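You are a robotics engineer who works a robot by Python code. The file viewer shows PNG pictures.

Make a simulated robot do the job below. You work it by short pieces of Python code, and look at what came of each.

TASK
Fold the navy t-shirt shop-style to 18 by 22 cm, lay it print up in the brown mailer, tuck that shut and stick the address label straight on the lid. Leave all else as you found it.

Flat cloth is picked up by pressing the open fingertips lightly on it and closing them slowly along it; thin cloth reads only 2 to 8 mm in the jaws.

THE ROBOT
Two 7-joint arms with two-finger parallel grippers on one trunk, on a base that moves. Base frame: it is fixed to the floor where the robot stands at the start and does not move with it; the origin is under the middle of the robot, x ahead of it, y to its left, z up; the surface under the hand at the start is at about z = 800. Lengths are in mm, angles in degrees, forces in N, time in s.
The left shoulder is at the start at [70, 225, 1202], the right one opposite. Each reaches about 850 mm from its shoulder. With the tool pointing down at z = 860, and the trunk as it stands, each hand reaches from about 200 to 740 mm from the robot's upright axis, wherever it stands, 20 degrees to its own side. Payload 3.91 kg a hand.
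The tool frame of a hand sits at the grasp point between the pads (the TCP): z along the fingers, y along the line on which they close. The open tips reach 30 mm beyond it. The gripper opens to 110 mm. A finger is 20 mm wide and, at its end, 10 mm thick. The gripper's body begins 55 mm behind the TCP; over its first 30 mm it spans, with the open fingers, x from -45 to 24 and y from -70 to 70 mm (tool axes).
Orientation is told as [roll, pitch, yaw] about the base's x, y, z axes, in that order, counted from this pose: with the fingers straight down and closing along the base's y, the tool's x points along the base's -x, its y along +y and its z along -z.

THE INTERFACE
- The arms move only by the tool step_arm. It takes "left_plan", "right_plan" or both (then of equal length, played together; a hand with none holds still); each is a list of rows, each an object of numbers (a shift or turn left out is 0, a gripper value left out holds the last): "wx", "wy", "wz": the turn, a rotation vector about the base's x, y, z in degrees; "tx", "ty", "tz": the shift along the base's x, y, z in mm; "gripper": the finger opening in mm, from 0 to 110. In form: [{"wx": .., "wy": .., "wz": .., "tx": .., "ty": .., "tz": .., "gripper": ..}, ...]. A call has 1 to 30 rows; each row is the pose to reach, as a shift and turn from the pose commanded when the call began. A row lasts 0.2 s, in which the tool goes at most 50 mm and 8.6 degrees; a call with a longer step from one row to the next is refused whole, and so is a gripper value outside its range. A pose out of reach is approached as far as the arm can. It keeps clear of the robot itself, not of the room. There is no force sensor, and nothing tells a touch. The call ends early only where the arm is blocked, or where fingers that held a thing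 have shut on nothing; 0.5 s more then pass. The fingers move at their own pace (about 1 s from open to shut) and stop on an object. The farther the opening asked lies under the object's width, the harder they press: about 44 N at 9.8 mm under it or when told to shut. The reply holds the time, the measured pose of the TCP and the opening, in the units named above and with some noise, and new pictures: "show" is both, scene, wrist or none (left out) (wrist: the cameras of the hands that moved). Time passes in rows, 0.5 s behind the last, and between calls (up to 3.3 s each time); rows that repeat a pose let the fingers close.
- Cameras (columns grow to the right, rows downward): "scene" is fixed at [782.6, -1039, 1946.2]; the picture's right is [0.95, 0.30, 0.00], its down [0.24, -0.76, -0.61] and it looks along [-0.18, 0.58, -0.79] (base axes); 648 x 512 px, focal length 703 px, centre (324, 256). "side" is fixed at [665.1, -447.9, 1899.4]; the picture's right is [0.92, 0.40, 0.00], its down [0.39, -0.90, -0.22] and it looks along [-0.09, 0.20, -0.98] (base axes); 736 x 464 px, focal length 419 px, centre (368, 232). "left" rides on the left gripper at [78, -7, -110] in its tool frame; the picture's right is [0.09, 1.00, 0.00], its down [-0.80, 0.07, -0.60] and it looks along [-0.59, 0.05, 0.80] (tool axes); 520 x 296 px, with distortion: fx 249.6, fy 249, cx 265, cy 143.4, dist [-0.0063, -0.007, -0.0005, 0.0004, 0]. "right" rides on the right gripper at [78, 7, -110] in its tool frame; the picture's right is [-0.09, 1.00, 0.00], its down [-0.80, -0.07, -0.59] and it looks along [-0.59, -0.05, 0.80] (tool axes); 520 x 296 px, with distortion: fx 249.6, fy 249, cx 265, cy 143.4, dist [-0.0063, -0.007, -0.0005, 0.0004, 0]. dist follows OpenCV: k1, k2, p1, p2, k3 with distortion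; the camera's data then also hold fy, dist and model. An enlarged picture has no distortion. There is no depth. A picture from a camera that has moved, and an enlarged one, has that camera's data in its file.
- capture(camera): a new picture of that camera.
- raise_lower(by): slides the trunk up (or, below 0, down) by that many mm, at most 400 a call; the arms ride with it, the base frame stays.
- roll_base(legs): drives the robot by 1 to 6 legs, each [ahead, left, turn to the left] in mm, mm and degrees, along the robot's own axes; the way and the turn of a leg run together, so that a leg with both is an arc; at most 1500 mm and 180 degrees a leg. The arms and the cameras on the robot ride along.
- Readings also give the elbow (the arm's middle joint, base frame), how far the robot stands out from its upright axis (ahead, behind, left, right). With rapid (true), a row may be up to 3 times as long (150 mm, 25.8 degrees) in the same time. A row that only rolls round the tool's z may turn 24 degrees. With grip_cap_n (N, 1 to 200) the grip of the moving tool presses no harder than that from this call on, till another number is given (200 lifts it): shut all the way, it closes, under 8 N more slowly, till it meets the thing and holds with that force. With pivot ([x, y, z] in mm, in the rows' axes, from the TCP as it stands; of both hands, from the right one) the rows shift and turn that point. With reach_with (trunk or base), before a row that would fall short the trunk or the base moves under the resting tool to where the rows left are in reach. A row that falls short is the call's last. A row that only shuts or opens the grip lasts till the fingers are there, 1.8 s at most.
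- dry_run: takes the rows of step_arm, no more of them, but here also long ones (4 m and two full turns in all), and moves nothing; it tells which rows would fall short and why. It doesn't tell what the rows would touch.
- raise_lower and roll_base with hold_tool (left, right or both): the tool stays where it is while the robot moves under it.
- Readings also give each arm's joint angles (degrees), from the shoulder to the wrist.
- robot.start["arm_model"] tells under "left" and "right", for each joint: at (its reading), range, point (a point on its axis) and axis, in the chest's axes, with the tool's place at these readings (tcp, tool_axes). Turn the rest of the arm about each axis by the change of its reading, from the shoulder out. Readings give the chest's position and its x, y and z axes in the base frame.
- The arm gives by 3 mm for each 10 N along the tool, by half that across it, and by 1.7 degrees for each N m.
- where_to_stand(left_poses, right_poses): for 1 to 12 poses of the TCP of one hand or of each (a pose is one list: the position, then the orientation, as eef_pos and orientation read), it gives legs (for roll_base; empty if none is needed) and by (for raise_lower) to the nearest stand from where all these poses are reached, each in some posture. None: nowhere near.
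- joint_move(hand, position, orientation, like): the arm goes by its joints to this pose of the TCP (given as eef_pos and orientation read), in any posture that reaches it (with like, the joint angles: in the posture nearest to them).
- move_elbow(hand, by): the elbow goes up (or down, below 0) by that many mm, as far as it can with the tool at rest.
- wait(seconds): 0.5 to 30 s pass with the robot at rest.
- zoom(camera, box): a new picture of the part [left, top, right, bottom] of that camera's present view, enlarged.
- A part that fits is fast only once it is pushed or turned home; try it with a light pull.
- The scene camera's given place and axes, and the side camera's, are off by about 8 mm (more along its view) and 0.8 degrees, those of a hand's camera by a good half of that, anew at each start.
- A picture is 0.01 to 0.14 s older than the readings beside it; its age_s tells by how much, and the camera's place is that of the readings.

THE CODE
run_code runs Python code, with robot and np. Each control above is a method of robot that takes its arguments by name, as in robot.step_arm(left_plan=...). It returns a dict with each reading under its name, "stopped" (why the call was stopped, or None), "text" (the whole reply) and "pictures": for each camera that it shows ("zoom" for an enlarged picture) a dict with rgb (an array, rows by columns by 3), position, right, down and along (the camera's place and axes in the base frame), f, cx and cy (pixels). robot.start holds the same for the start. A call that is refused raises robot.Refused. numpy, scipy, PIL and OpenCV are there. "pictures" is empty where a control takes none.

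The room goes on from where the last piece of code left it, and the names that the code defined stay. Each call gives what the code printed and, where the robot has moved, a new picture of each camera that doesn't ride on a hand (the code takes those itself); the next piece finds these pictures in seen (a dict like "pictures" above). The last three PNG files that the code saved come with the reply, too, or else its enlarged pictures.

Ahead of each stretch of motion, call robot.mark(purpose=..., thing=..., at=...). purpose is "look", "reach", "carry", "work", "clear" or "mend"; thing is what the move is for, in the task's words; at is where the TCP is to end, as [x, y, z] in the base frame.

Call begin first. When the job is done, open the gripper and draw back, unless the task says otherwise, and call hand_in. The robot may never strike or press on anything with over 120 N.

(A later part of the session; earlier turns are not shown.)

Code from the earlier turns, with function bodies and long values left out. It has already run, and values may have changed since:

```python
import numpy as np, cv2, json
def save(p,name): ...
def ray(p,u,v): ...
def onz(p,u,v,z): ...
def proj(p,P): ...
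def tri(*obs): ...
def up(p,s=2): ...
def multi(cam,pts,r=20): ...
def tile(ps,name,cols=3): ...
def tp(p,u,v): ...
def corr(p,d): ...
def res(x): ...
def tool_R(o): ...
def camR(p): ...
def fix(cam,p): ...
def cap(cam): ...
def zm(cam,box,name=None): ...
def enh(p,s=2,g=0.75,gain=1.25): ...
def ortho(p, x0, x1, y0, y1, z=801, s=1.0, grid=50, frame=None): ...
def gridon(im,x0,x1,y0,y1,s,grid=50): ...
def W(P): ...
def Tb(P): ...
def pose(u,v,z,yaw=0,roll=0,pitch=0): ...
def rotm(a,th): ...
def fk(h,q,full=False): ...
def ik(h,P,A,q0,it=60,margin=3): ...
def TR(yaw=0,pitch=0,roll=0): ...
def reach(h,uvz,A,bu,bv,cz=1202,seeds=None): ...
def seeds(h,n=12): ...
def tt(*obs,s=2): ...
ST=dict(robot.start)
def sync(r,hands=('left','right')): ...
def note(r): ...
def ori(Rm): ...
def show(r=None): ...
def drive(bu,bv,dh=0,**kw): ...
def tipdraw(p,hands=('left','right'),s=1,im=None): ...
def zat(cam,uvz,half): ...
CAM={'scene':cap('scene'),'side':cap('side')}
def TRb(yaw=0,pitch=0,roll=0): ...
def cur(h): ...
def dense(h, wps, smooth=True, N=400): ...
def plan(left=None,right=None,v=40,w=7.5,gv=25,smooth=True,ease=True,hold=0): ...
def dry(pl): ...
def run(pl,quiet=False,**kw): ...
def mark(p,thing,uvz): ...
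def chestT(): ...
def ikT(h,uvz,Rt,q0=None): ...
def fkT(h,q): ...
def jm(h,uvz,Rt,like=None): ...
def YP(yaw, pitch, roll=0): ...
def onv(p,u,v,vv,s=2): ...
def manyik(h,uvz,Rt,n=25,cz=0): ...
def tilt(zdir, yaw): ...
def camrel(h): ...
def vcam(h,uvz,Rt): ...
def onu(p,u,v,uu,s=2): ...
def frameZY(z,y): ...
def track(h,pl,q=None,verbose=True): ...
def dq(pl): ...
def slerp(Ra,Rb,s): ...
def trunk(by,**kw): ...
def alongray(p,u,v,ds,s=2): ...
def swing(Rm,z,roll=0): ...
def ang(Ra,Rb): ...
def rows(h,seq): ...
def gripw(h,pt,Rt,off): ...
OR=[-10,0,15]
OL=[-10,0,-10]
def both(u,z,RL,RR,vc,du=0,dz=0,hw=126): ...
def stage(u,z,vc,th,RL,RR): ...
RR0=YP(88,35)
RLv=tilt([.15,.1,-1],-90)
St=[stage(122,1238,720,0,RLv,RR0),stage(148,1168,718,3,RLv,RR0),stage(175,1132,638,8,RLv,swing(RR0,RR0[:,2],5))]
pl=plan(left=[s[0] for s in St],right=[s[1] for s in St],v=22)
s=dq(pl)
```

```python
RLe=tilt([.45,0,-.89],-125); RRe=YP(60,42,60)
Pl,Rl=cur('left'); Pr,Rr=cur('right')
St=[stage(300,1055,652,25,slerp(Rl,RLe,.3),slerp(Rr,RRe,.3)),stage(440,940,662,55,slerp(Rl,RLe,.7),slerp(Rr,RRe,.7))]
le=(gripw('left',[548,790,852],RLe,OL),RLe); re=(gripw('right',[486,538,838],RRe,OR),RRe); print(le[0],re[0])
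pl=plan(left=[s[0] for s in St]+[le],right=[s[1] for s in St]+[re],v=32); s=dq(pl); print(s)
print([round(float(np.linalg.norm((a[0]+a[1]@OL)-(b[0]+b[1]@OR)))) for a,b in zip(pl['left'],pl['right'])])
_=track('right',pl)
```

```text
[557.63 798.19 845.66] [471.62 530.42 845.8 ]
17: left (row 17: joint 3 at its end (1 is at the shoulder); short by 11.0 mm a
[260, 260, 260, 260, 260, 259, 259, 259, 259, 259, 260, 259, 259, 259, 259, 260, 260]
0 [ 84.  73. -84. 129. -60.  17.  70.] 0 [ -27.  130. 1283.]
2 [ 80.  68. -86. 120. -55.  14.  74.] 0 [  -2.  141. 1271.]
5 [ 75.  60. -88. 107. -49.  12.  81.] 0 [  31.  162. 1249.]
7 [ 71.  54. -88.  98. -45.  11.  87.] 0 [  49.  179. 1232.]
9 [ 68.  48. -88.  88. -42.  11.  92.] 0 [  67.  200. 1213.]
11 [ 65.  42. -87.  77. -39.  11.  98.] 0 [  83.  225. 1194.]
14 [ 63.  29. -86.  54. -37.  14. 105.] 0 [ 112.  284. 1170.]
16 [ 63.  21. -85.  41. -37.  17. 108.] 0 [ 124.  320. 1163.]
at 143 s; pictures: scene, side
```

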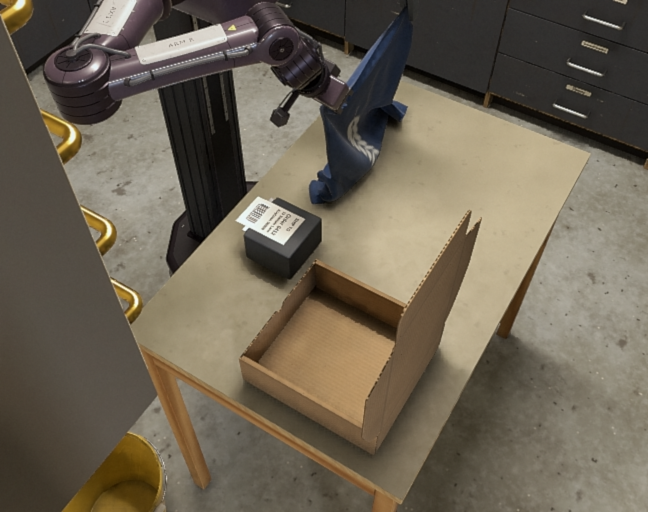

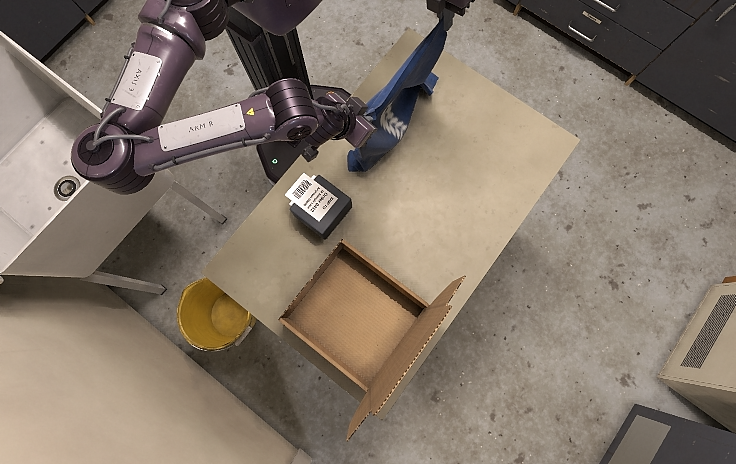

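```python
mark('carry','navy t-shirt: lay it print down',[472,530,842])
trunk(-110,hold_tool='both'); show()
Pl,Rl=cur('left'); Pr,Rr=cur('right')
RLe=tilt([.5,0,-.87],-125)
St=[stage(300,1055,652,25,slerp(Rl,RLe,.3),slerp(Rr,RRe,.3)),stage(440,940,662,55,slerp(Rl,RLe,.7),slerp(Rr,RRe,.7))]
le=(gripw('left',[546,790,848],RLe,OL),RLe); re=(gripw('right',[484,538,834],RRe,OR),RRe)
pl=plan(left=[s[0] for s in St]+[le],right=[s[1] for s in St]+[re],v=32); s=dq(pl); print(s)
if 'every' in s:
    run(pl); print(Tb(ST['right_elbow']))
    a=zat('side',[310,660,810],260); b=zat('scene',[310,660,810],260)
    save(enh(a,2,0.7),'a.png'); save(enh(b,2,0.7),'b.png'); save(np.vstack([enh(cap('right'),2,0.7),enh(cap('left'),2,0.7)]),'c.png')
```

```text
left uvz [ 175.6  774.5 1123.3] rpy [  8.2   5.5 -89.5] grip 2.5 q [ 156.   33. -119.  126.  -74.   41.   85.]
right uvz [ 164.2  494.2 1077.6] rpy [  3.5 -35.2  81.8] grip 3.0 q [ 98.  73. -73. 132. -72.  33.  79.]
t 145.0 stopped None base [-199.2  632.5] -0.5 chest z 1183.6
17: every row is in reach
left uvz [555.6 797.8 842.7] rpy [  25.    16.5 -121.3] grip 2.5 q [  91.   11. -125.   44.  -42.    5.   10.]
right uvz [470.  530.4 841.7] rpy [ 38.1 -19.1  -6.8] grip 3.0 q [ 71.  33. -83.  63. -45.  11. 117.]
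t 149.6 stopped None base [-199.2  632.5] -0.5 chest z 1181.8
[ 118.25  264.51 1099.  ]
at 150 s; pictures: scene, side, a.png, b.png, c.png
```

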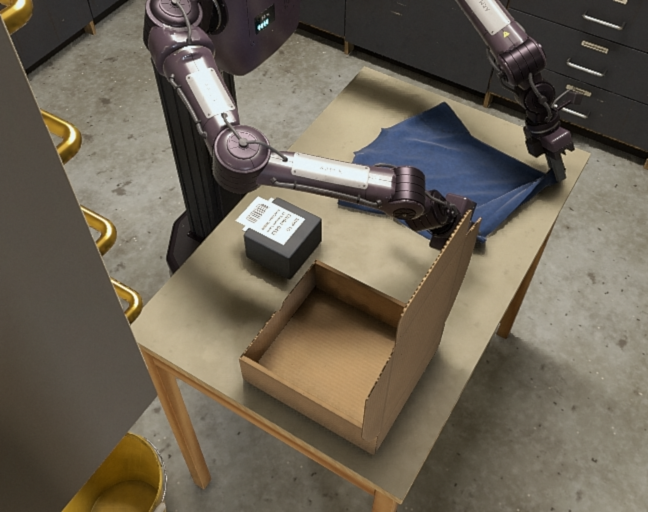

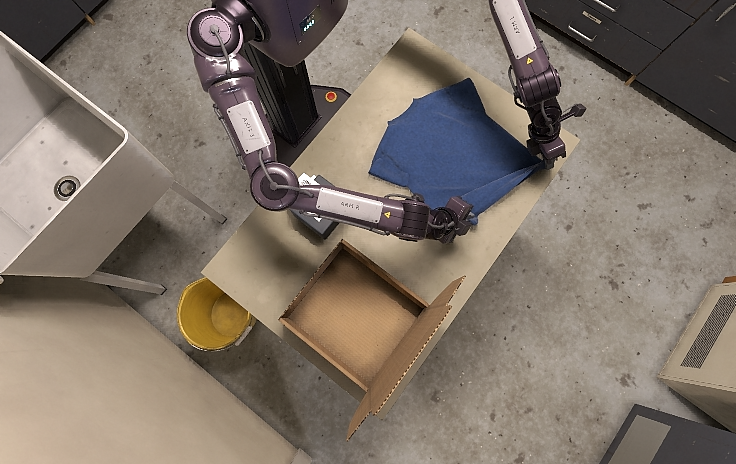

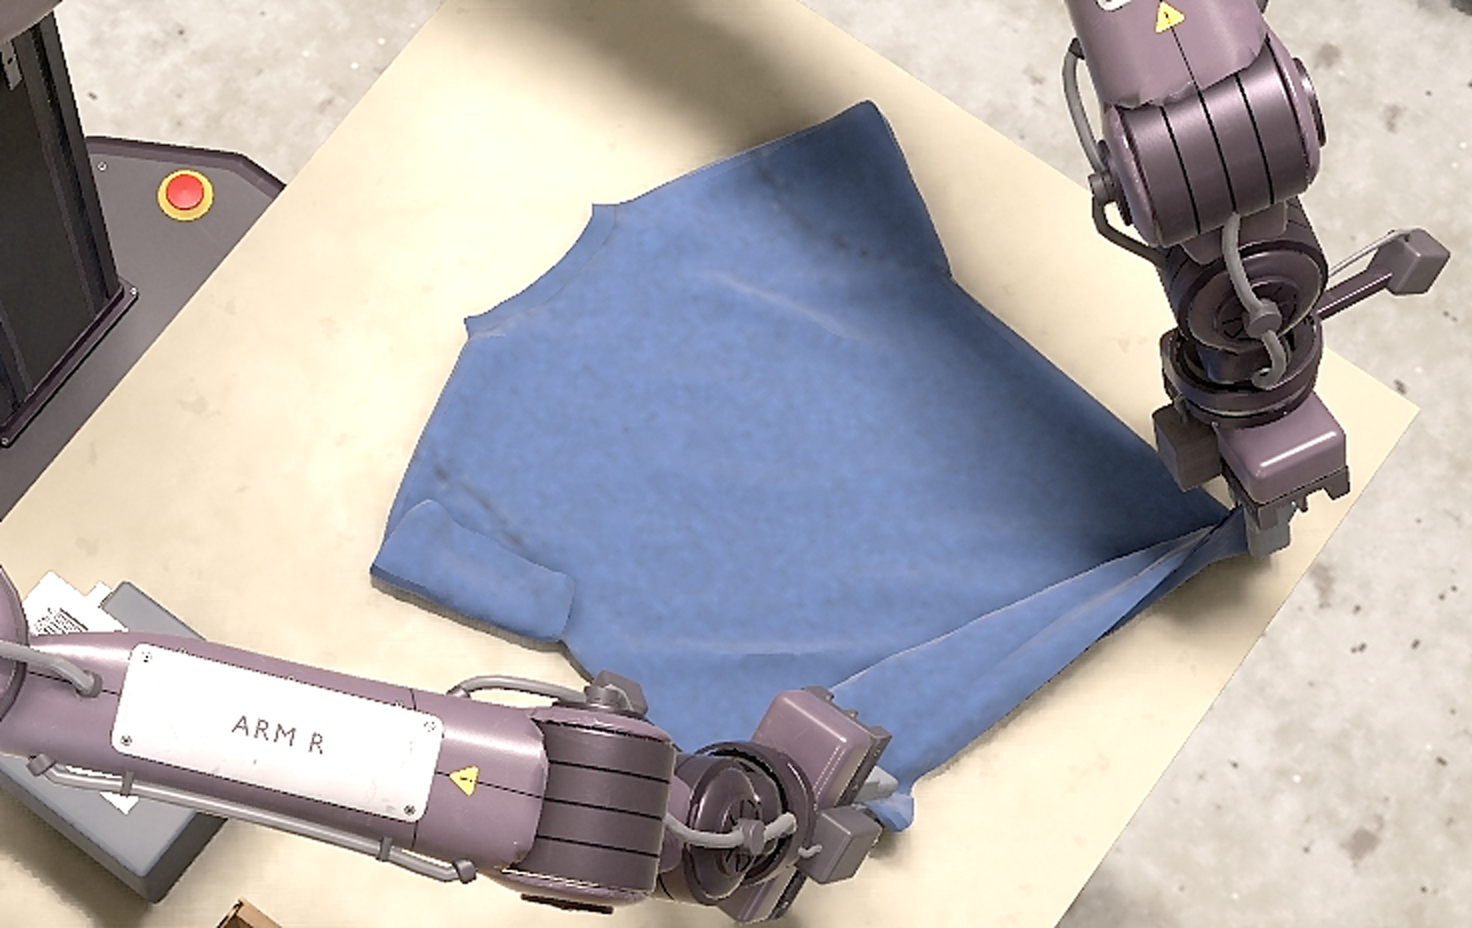

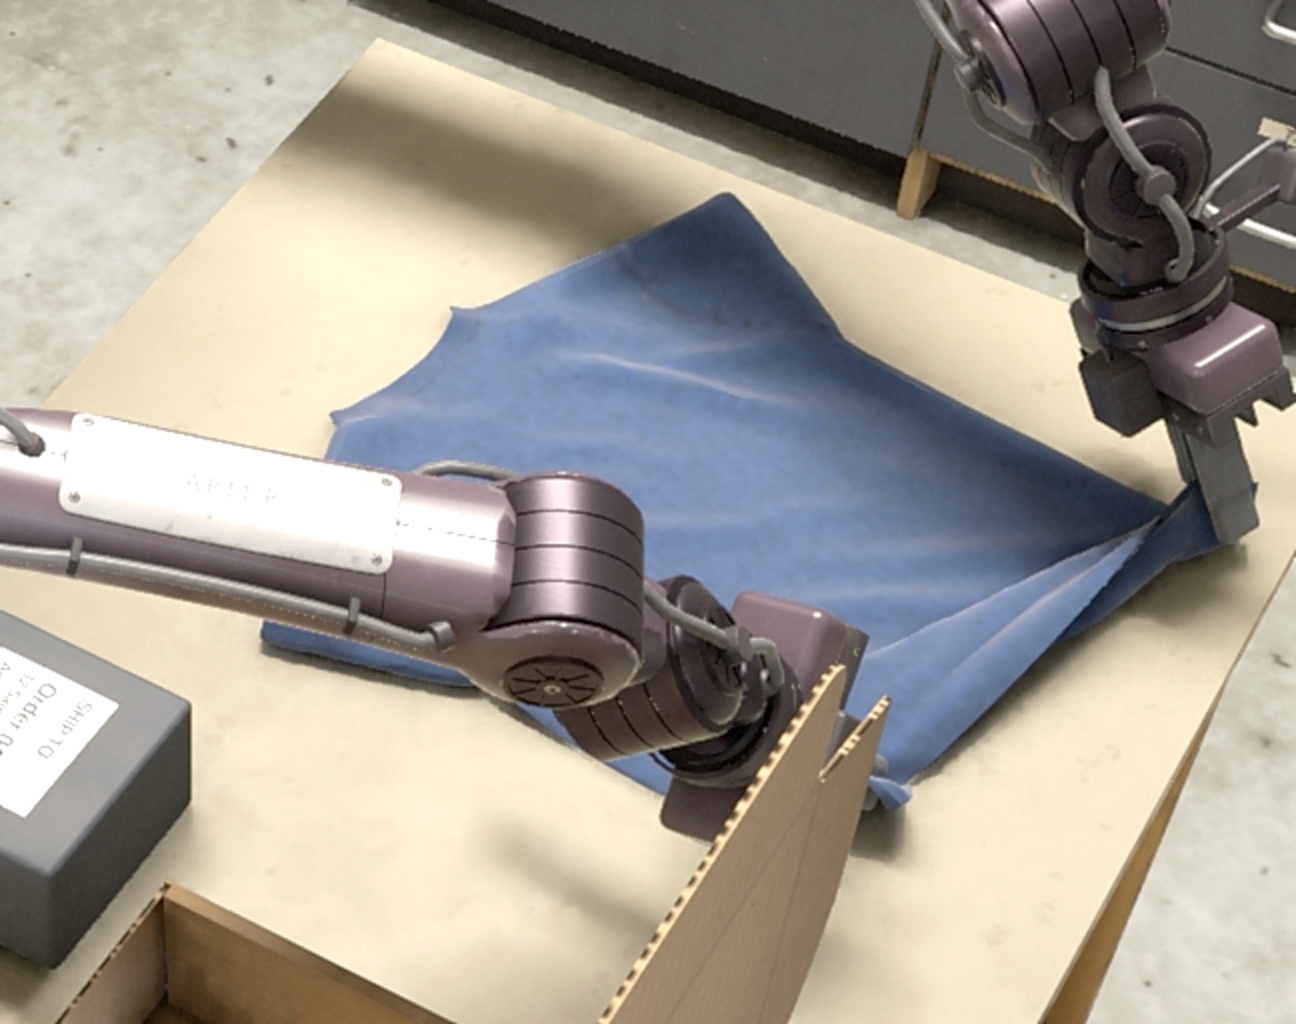

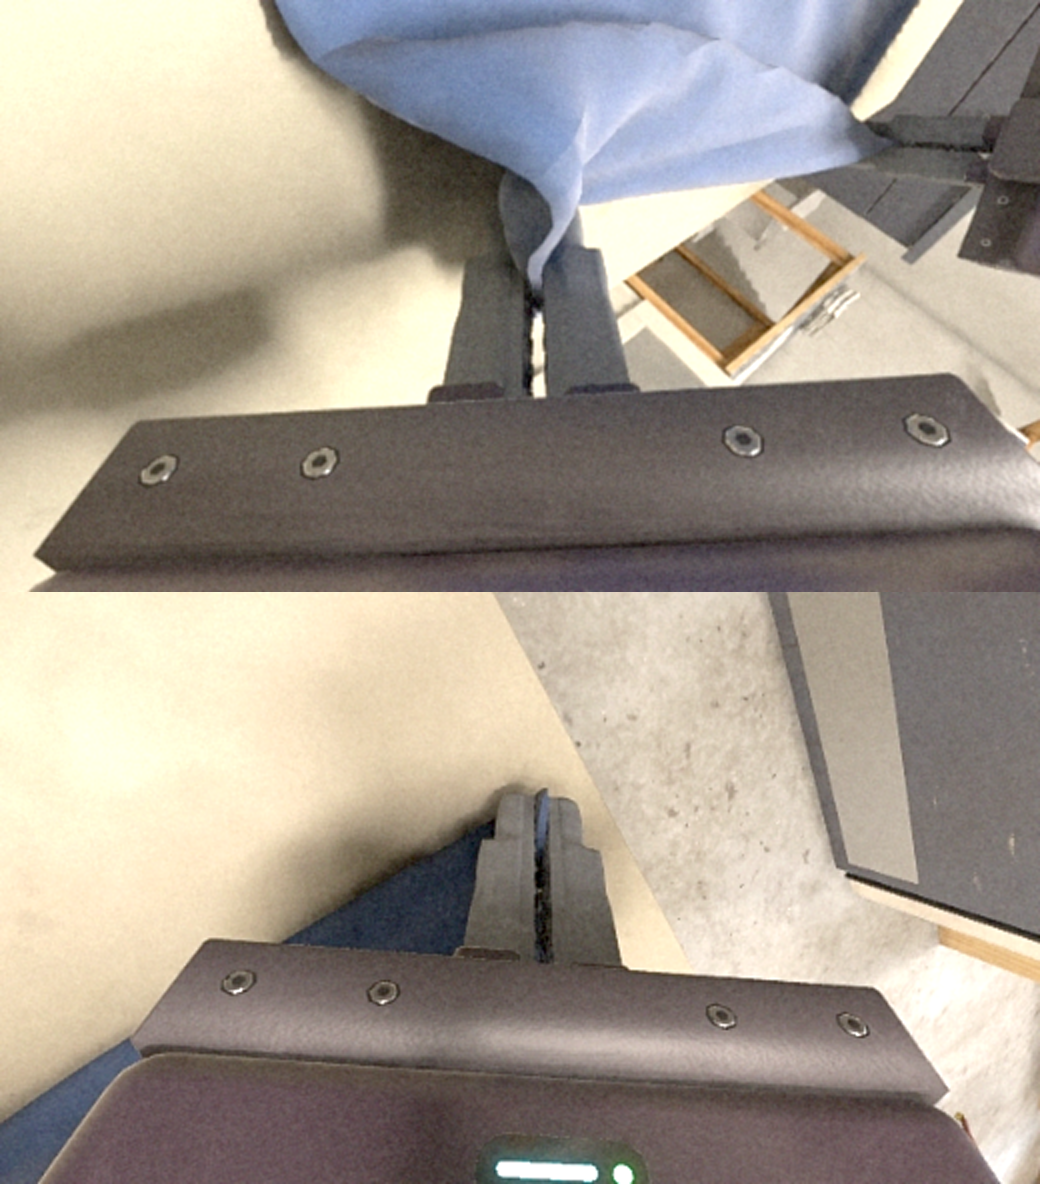

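```python
def topview(cam='side',box=(60,600,390,930),s=2.0,z=804,name='a.png',g=0.7,grid=50):
    u0,u1,v0,v1=box; c=np.array([[u,v,z] for u in(u0,u1) for v in(v0,v1)]); q=proj(CAM[cam],W(c)); h,w=CAM[cam]['rgb'].shape[:2]
    lo=np.maximum(q.min(0),0); hi=np.minimum(q.max(0),[w,h])
    # mosaic of enlarged tiles
    n=2 if (hi-lo).max()>150 else 1; acc=None
    for i in range(n):
        for j in range(n):
            d=(hi-lo)/n; bx=[lo[0]+i*d[0]-3,lo[1]+j*d[1]-3,lo[0]+(i+1)*d[0]+3,lo[1]+(j+1)*d[1]+3]
            bx=[max(0,bx[0]),max(0,bx[1]),min(w,bx[2]),min(h,bx[3])]
            p=zm(cam,bx); im=ortho(p,u0,u1,v0,v1,z,s,frame=W).astype(np.float32)
            m=ortho(dict(p,rgb=np.pad(np.full((p['rgb'].shape[0]-4,p['rgb'].shape[1]-4,3),255,np.uint8),((2,2),(2,2),(0,0)))),u0,u1,v0,v1,z,s,frame=W)[...,0]>250
            if acc is None: acc=np.zeros_like(im); got=np.zeros(m.shape,bool)
            ov=m&got
            if ov.sum()>500: im*=acc[ov].mean(0)/np.maximum(im[ov].mean(0),1)
            acc[m&~got]=im[m&~got]; got|=m
    im=enh(np.clip(acc,0,255),1,g,1.2)
    out=gridon(im,u0,u1,v0,v1,s,grid)
    if name: save(out,name)
    return acc
_=topview()
```

```text
at 150 s; pictures: a.png
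```

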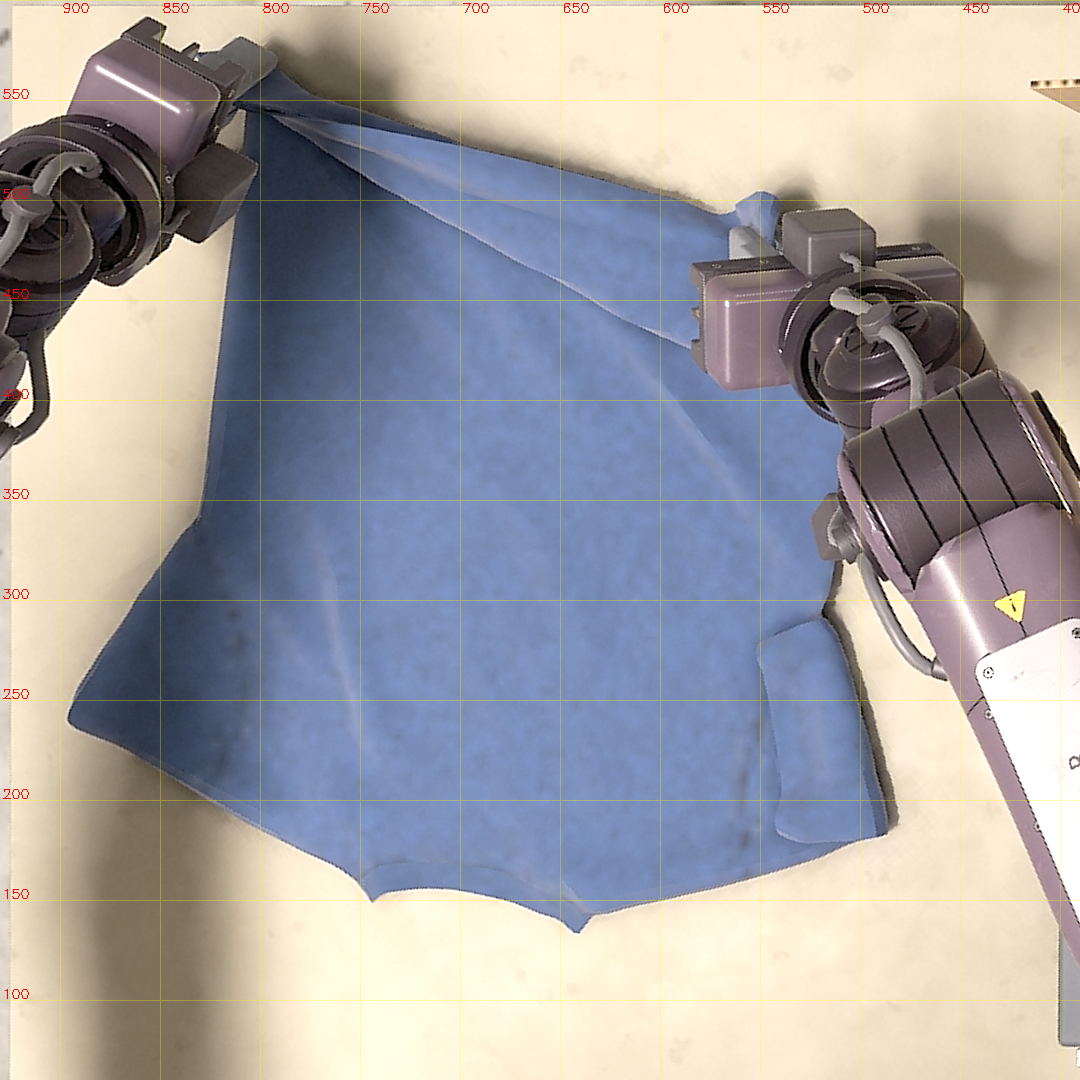

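```python
re=gripw('right',[510,511,832],RRe,OR)
mark('work','navy t-shirt: pull the hem flat',re)
pl=plan(right=[(re,)],v=14); print(dq(pl)); run(pl)
_=topview(box=(300,620,420,860),s=2.4)
save(enh(cap('right'),2,0.7),'b.png'); save(enh(zat('scene',[500,650,820],130),2,0.7),'c.png')
```

```text
4: every row is in reach
left uvz [555.5 797.6 842.4] rpy [  25.    16.5 -121.3] grip 2.5 q [  91.   11. -125.   44.  -42.    5.   10.]
right uvz [496.5 504.  839.3] rpy [ 38.2 -19.1  -6.8] grip 3.0 q [ 73.  29. -84.  52. -46.  17. 113.]
t 150.8 stopped None base [-199.2  632.5] -0.5 chest z 1181.8
at 151 s; pictures: scene, side, a.png, b.png, c.png
```

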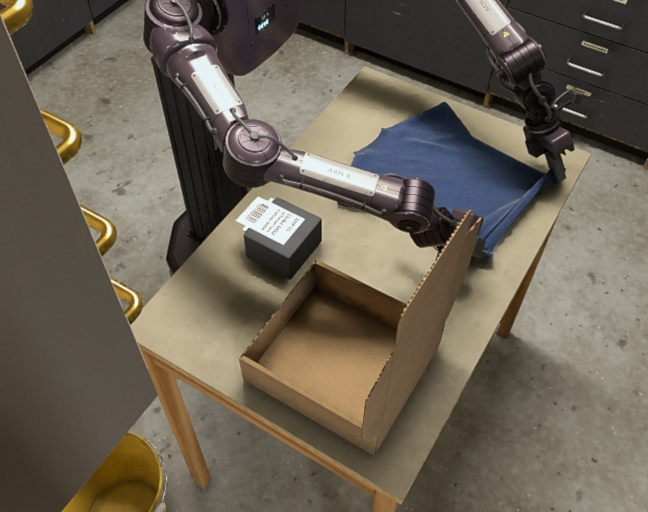

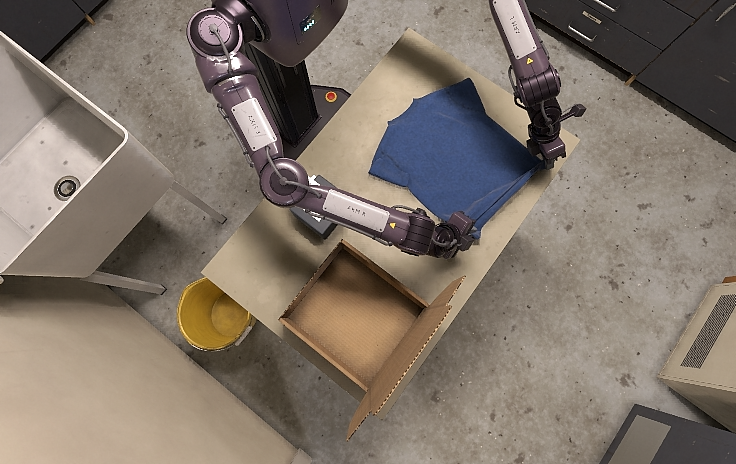

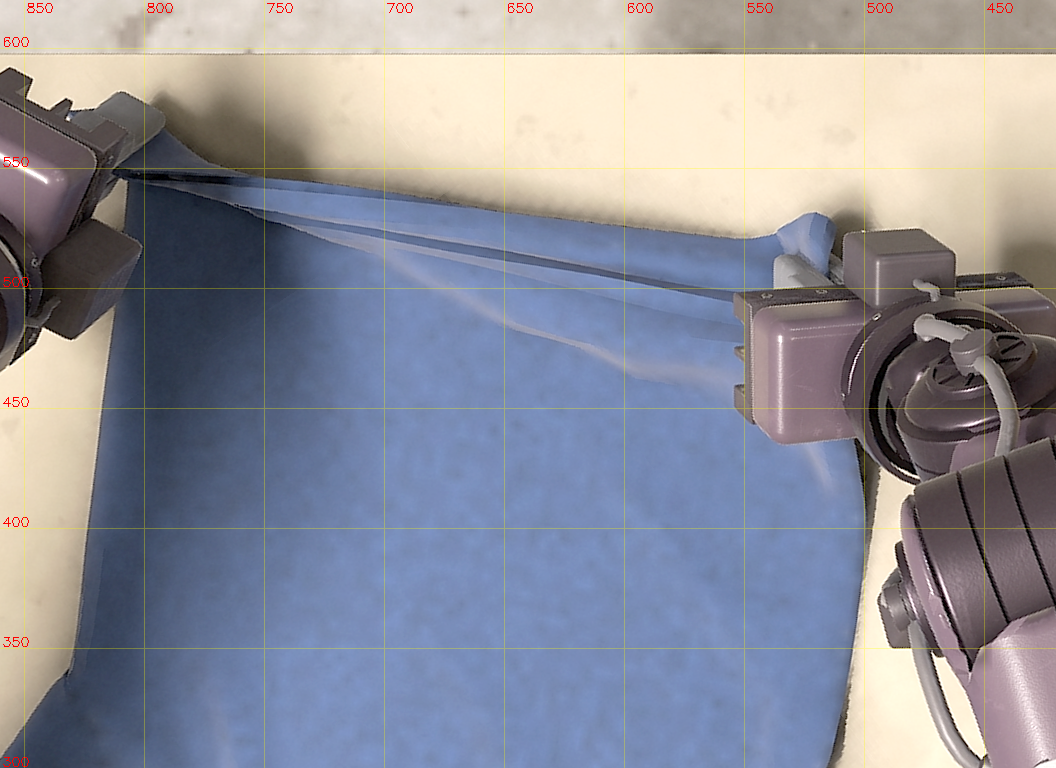

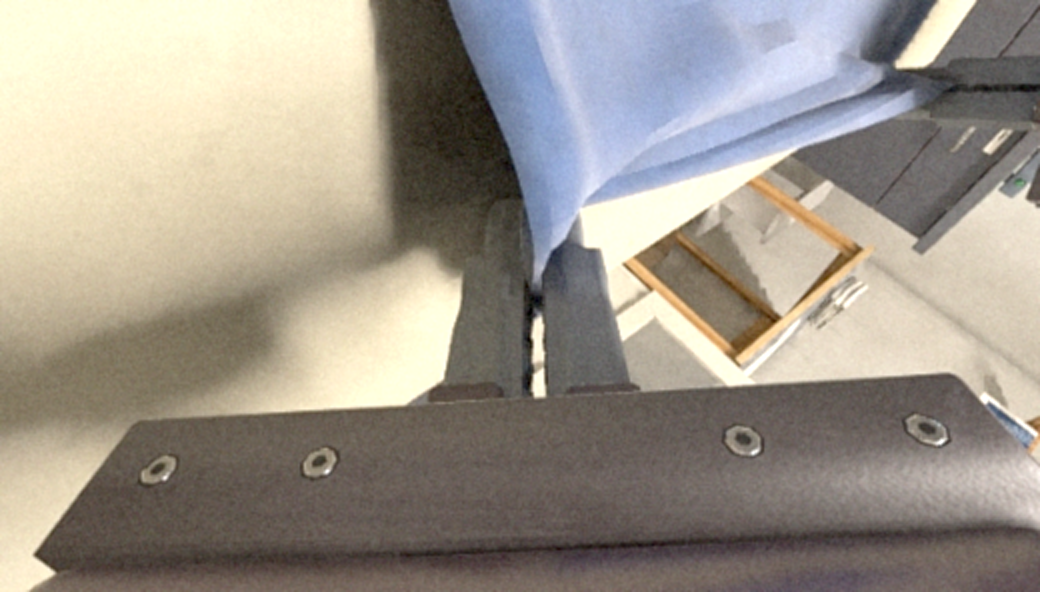

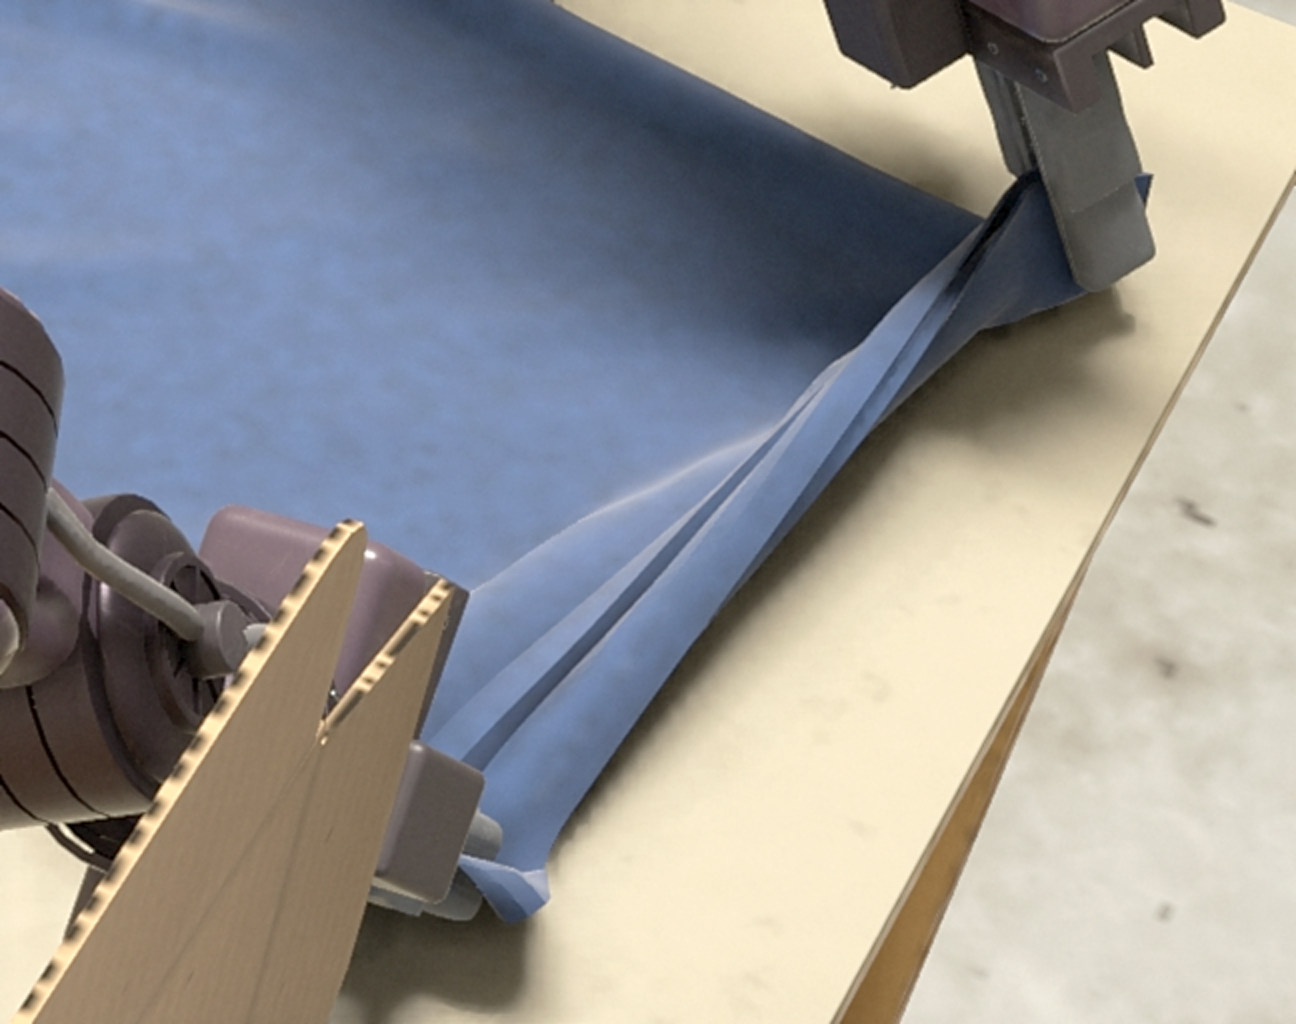

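```python
re=gripw('right',[531,506,827],RRe,OR)
RL2=tilt([.42,.12,-.9],-115); le=np.array([557,793,836.])
mark('work','navy t-shirt: pull the hem flat',re)
pl=plan(right=[(re,)],left=[(le,RL2)],v=12); s=dq(pl); print(s,re)
if 'every' in s:
    run(pl)
    _=topview(box=(300,620,420,860),s=2.4)
    save(enh(cap('right'),2,0.7),'b.png'); save(enh(zat('scene',[500,650,820],130),2,0.7),'c.png')
```

```text
2: every row is in reach [516.62 498.42 834.8 ]
left uvz [558.9 792.  836.2] rpy [  20.5   16.9 -112. ] grip 2.5 q [  86.   -2. -128.   22.  -51.   11.   14.]
right uvz [517.3 497.6 835.2] rpy [ 38.1 -19.1  -6.9] grip 3.0 q [ 75.  23. -87.  40. -47.  22. 110.]
t 152.3 stopped None base [-199.2  632.5] -0.5 chest z 1181.8
at 152 s; pictures: scene, side, a.png, b.png, c.png
```

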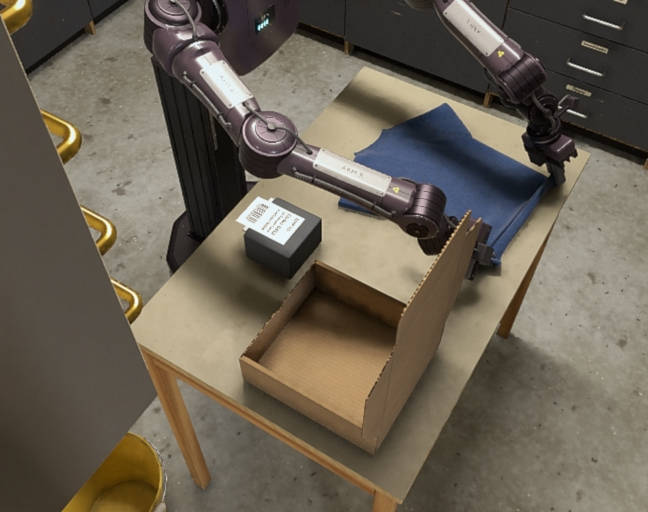

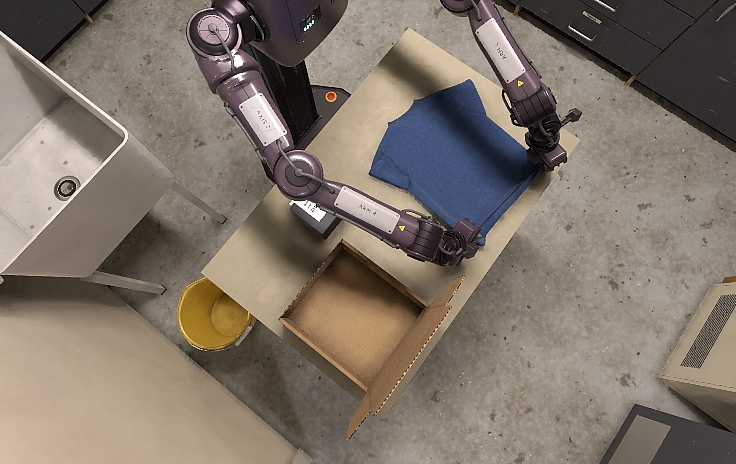

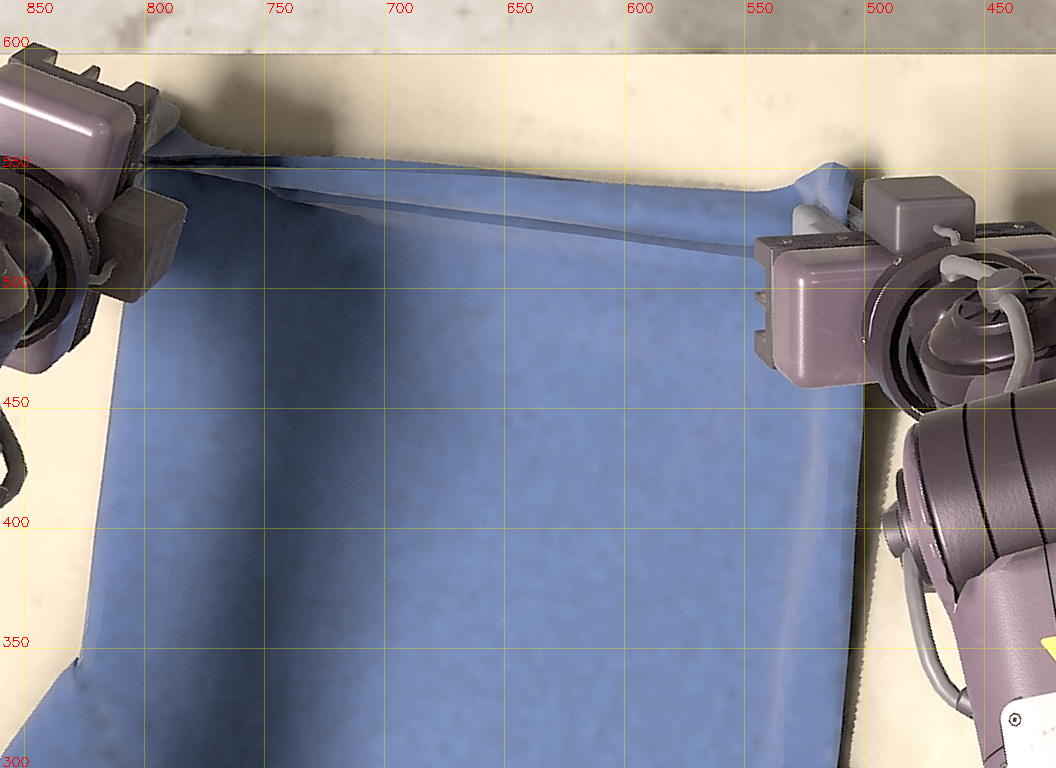

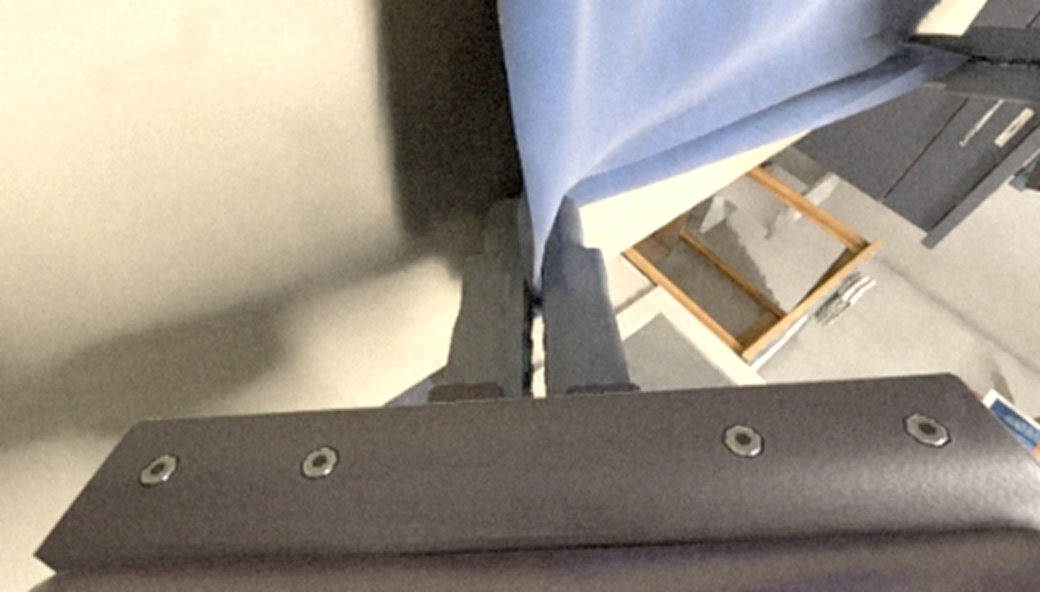

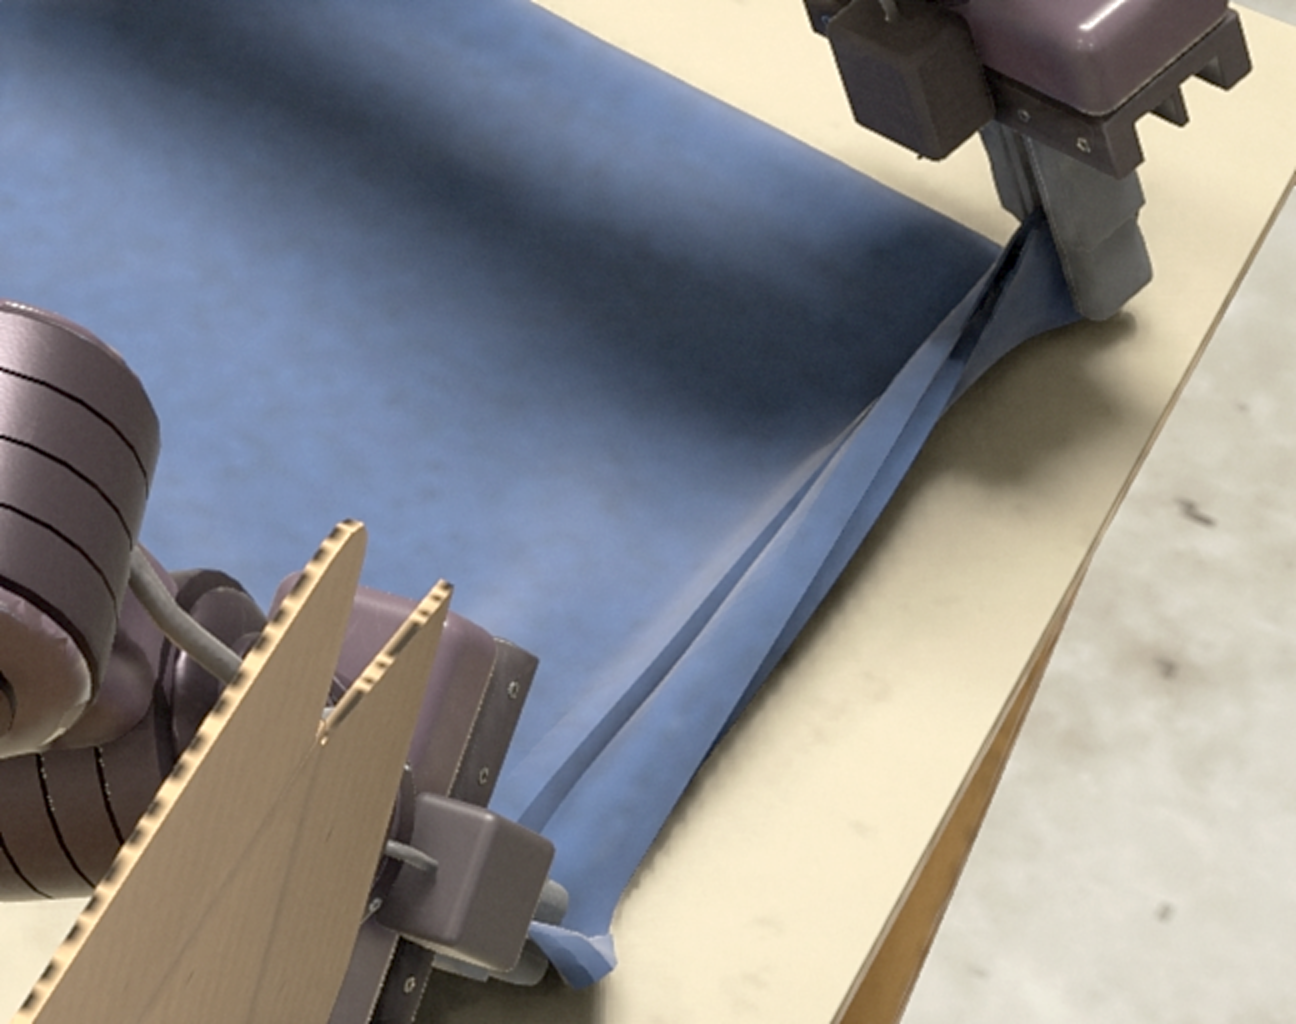

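```python
mark('clear','navy t-shirt hem corner',[300,720,960])
Pl,Rl=cur('left')
run(plan(left=[(None,None,36)],gv=18,ease=False,hold=1),quiet=True)
pl=plan(left=[(Pl+[2,-12,30],None,40),([500,770,930],tilt([.3,0,-1],-90),45),([270,690,975],tilt([0,-.1,-1],-30),50)],v=40); s=dq(pl); print(s)
if 'every' in s: run(pl)
_=topview(box=(100,610,420,920),s=2.1)
save(enh(cap('left'),2,0.7),'b.png'); save(enh(zat('scene',[500,680,810],130),2,0.7),'c.png')
```

```text
!! left off by [ 3.5 -1.2  4.5] 0.3
15: every row is in reach
left uvz [270.1 690.4 974.8] rpy [ -4.8  -2.8 -29.8] grip 48.5 q [ 114.   25. -109.  102.  -71.   20.  138.]
right uvz [516.8 498.3 834.6] rpy [ 38.1 -19.1  -6.8] grip 3.0 q [ 75.  23. -87.  40. -47.  22. 110.]
t 162.6 stopped None base [-199.2  632.5] -0.5 chest z 1181.5
at 163 s; pictures: scene, side, a.png, b.png, c.png
```

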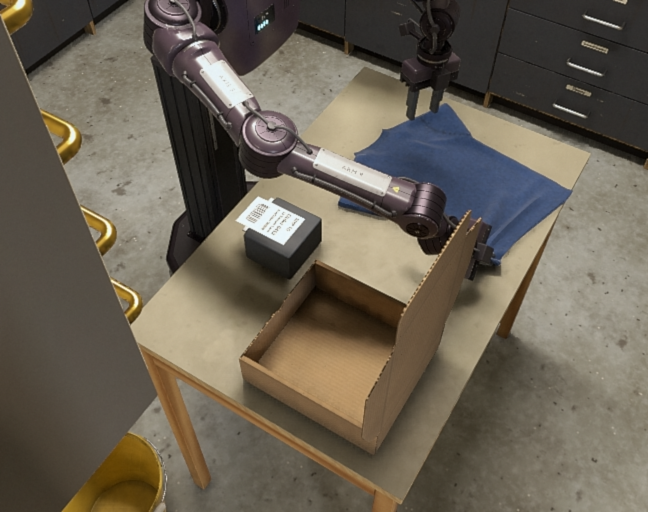

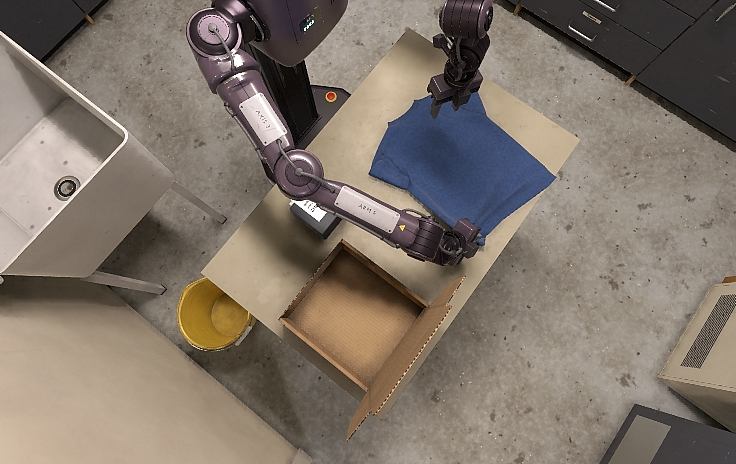

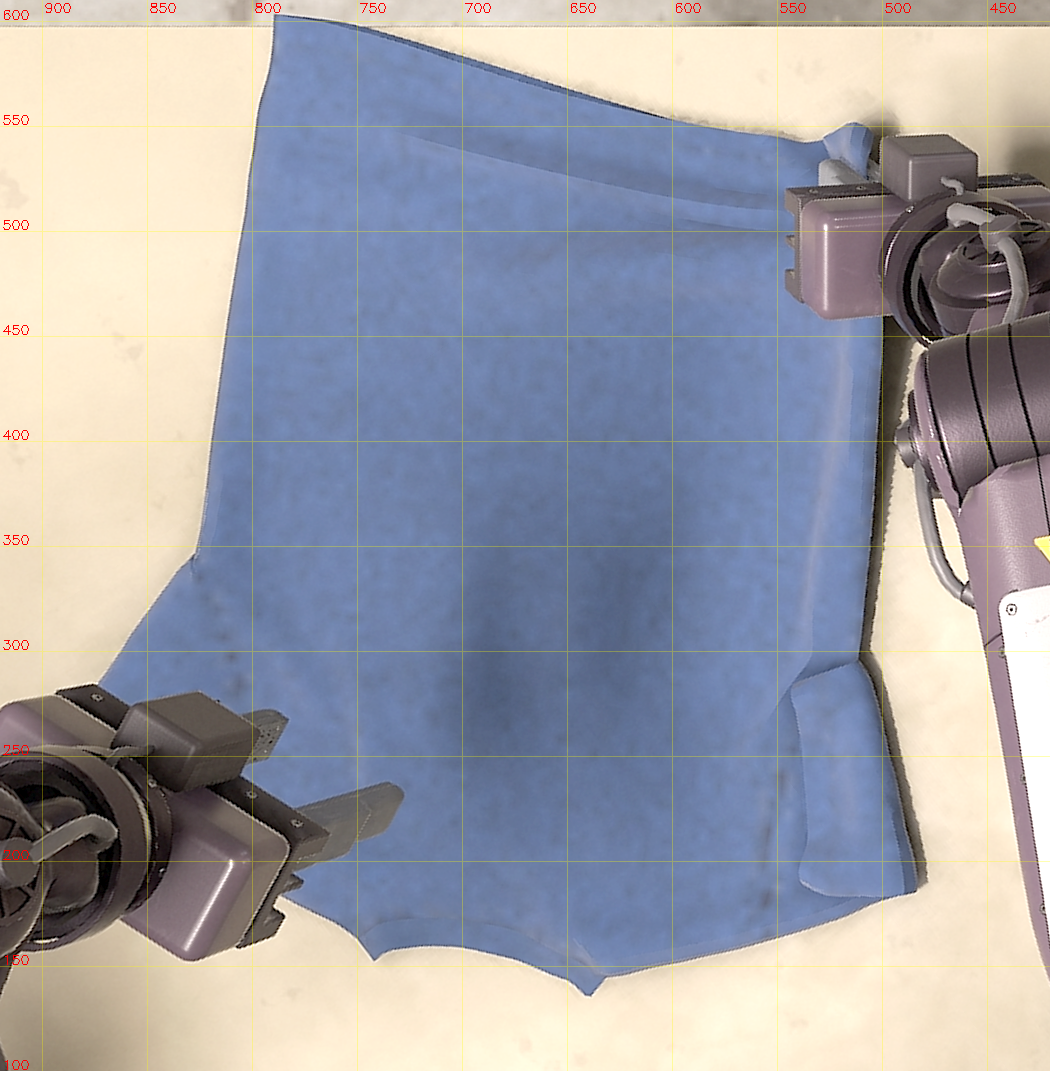

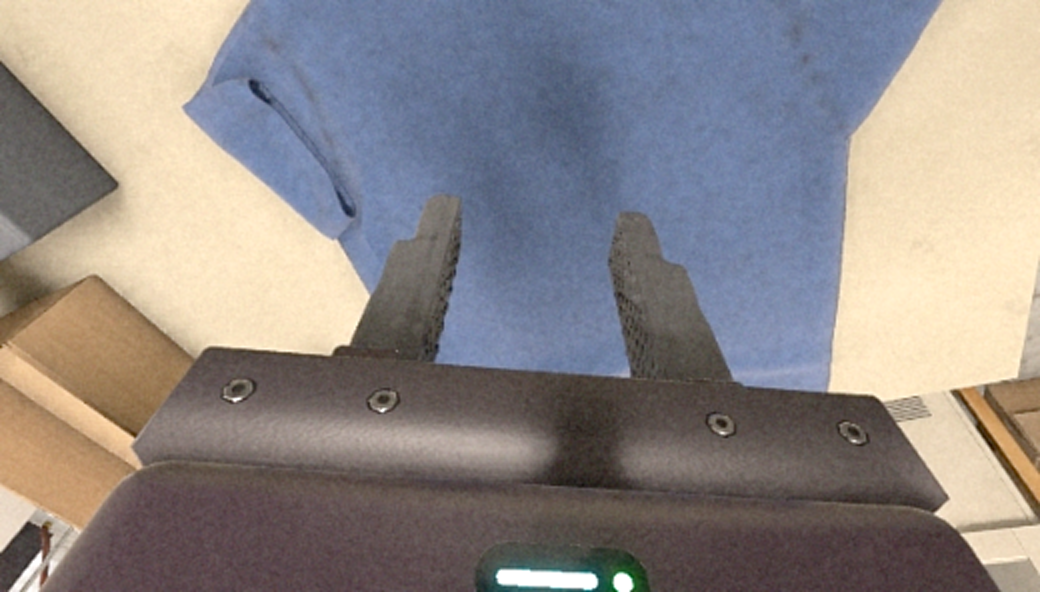

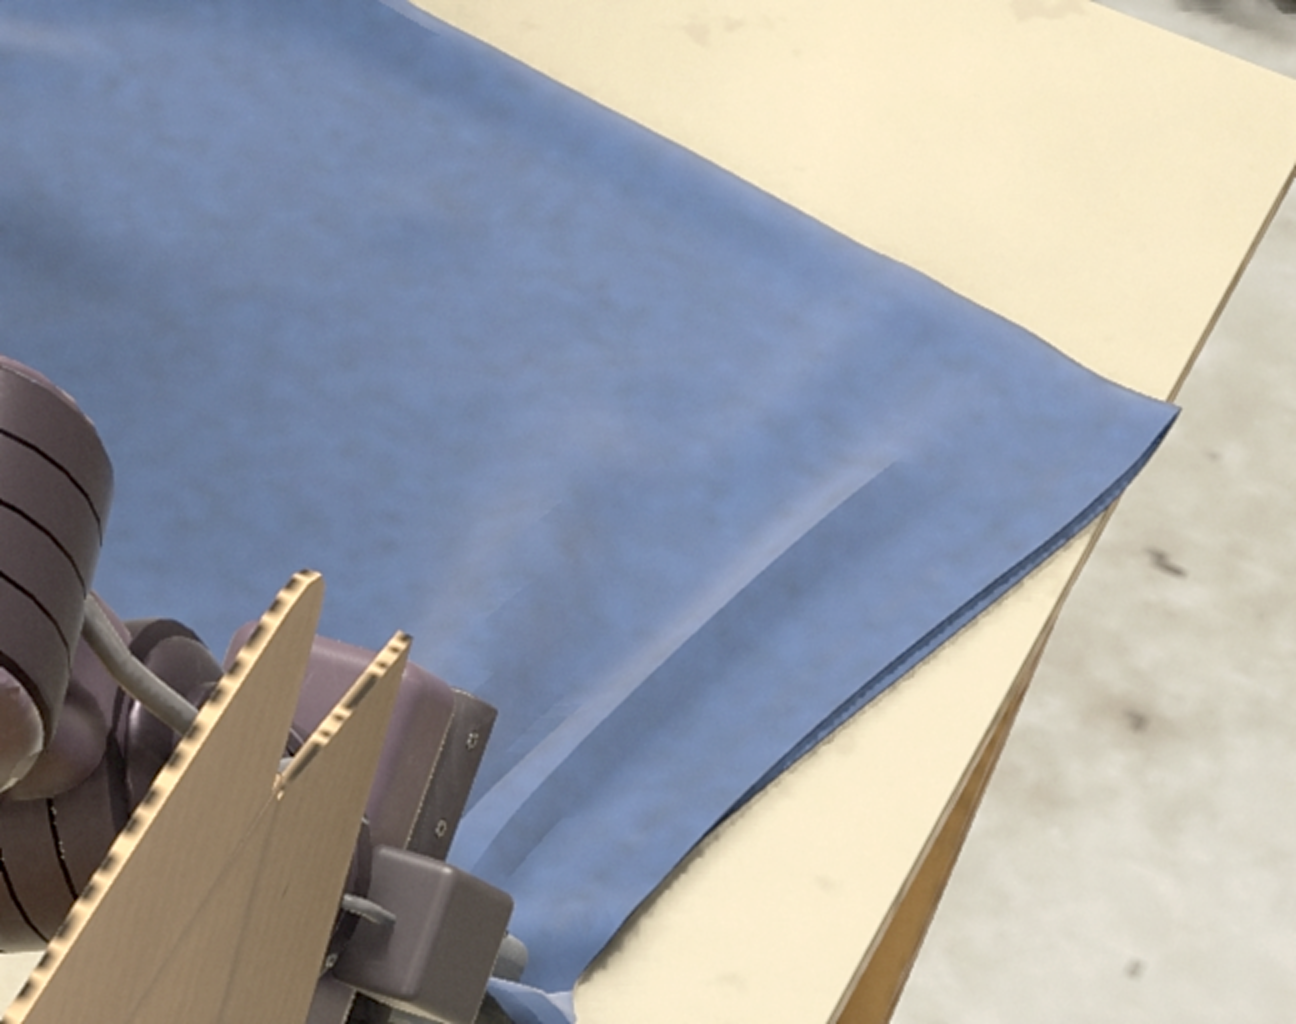

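```python
SA=-8.0; C0=np.array([144.5,691.5])
def SH(s,t,z):
    a=np.radians(SA); return np.array([C0[0]+s*np.cos(a)-t*np.sin(a),C0[1]+s*np.sin(a)+t*np.cos(a),z])
def toSH(P):
    a=np.radians(SA); d=np.asarray(P)[:2]-C0; return np.array([d@[np.cos(a),np.sin(a)],d@[-np.sin(a),np.cos(a)],P[2]]).round(1)
lA=zm('left',[70,10,210,140]); save(enh(lA,2,0.6),'a.png')
sA=zat('side',[235,520,808],70); save(enh(sA,2,0.6),'b.png')
mark('reach','navy t-shirt right sleeve',SH(62,-160,835))
r=drive(-114,622,hold_tool='both'); show()
```

```text
left uvz [269.3 690.4 975.9] rpy [ -4.7  -2.9 -29.7] grip 48.5 q [ 116.   32. -105.  122.  -72.   17.  150.]
right uvz [516.1 498.6 835.1] rpy [ 38.  -19.1  -6.8] grip 3.0 q [ 68.  42. -81.  76. -43.   8. 119.]
t 165.1 stopped None base [-111.9  625.8] -0.2 chest z 1181.8
at 165 s; pictures: scene, side, a.png, b.png
```

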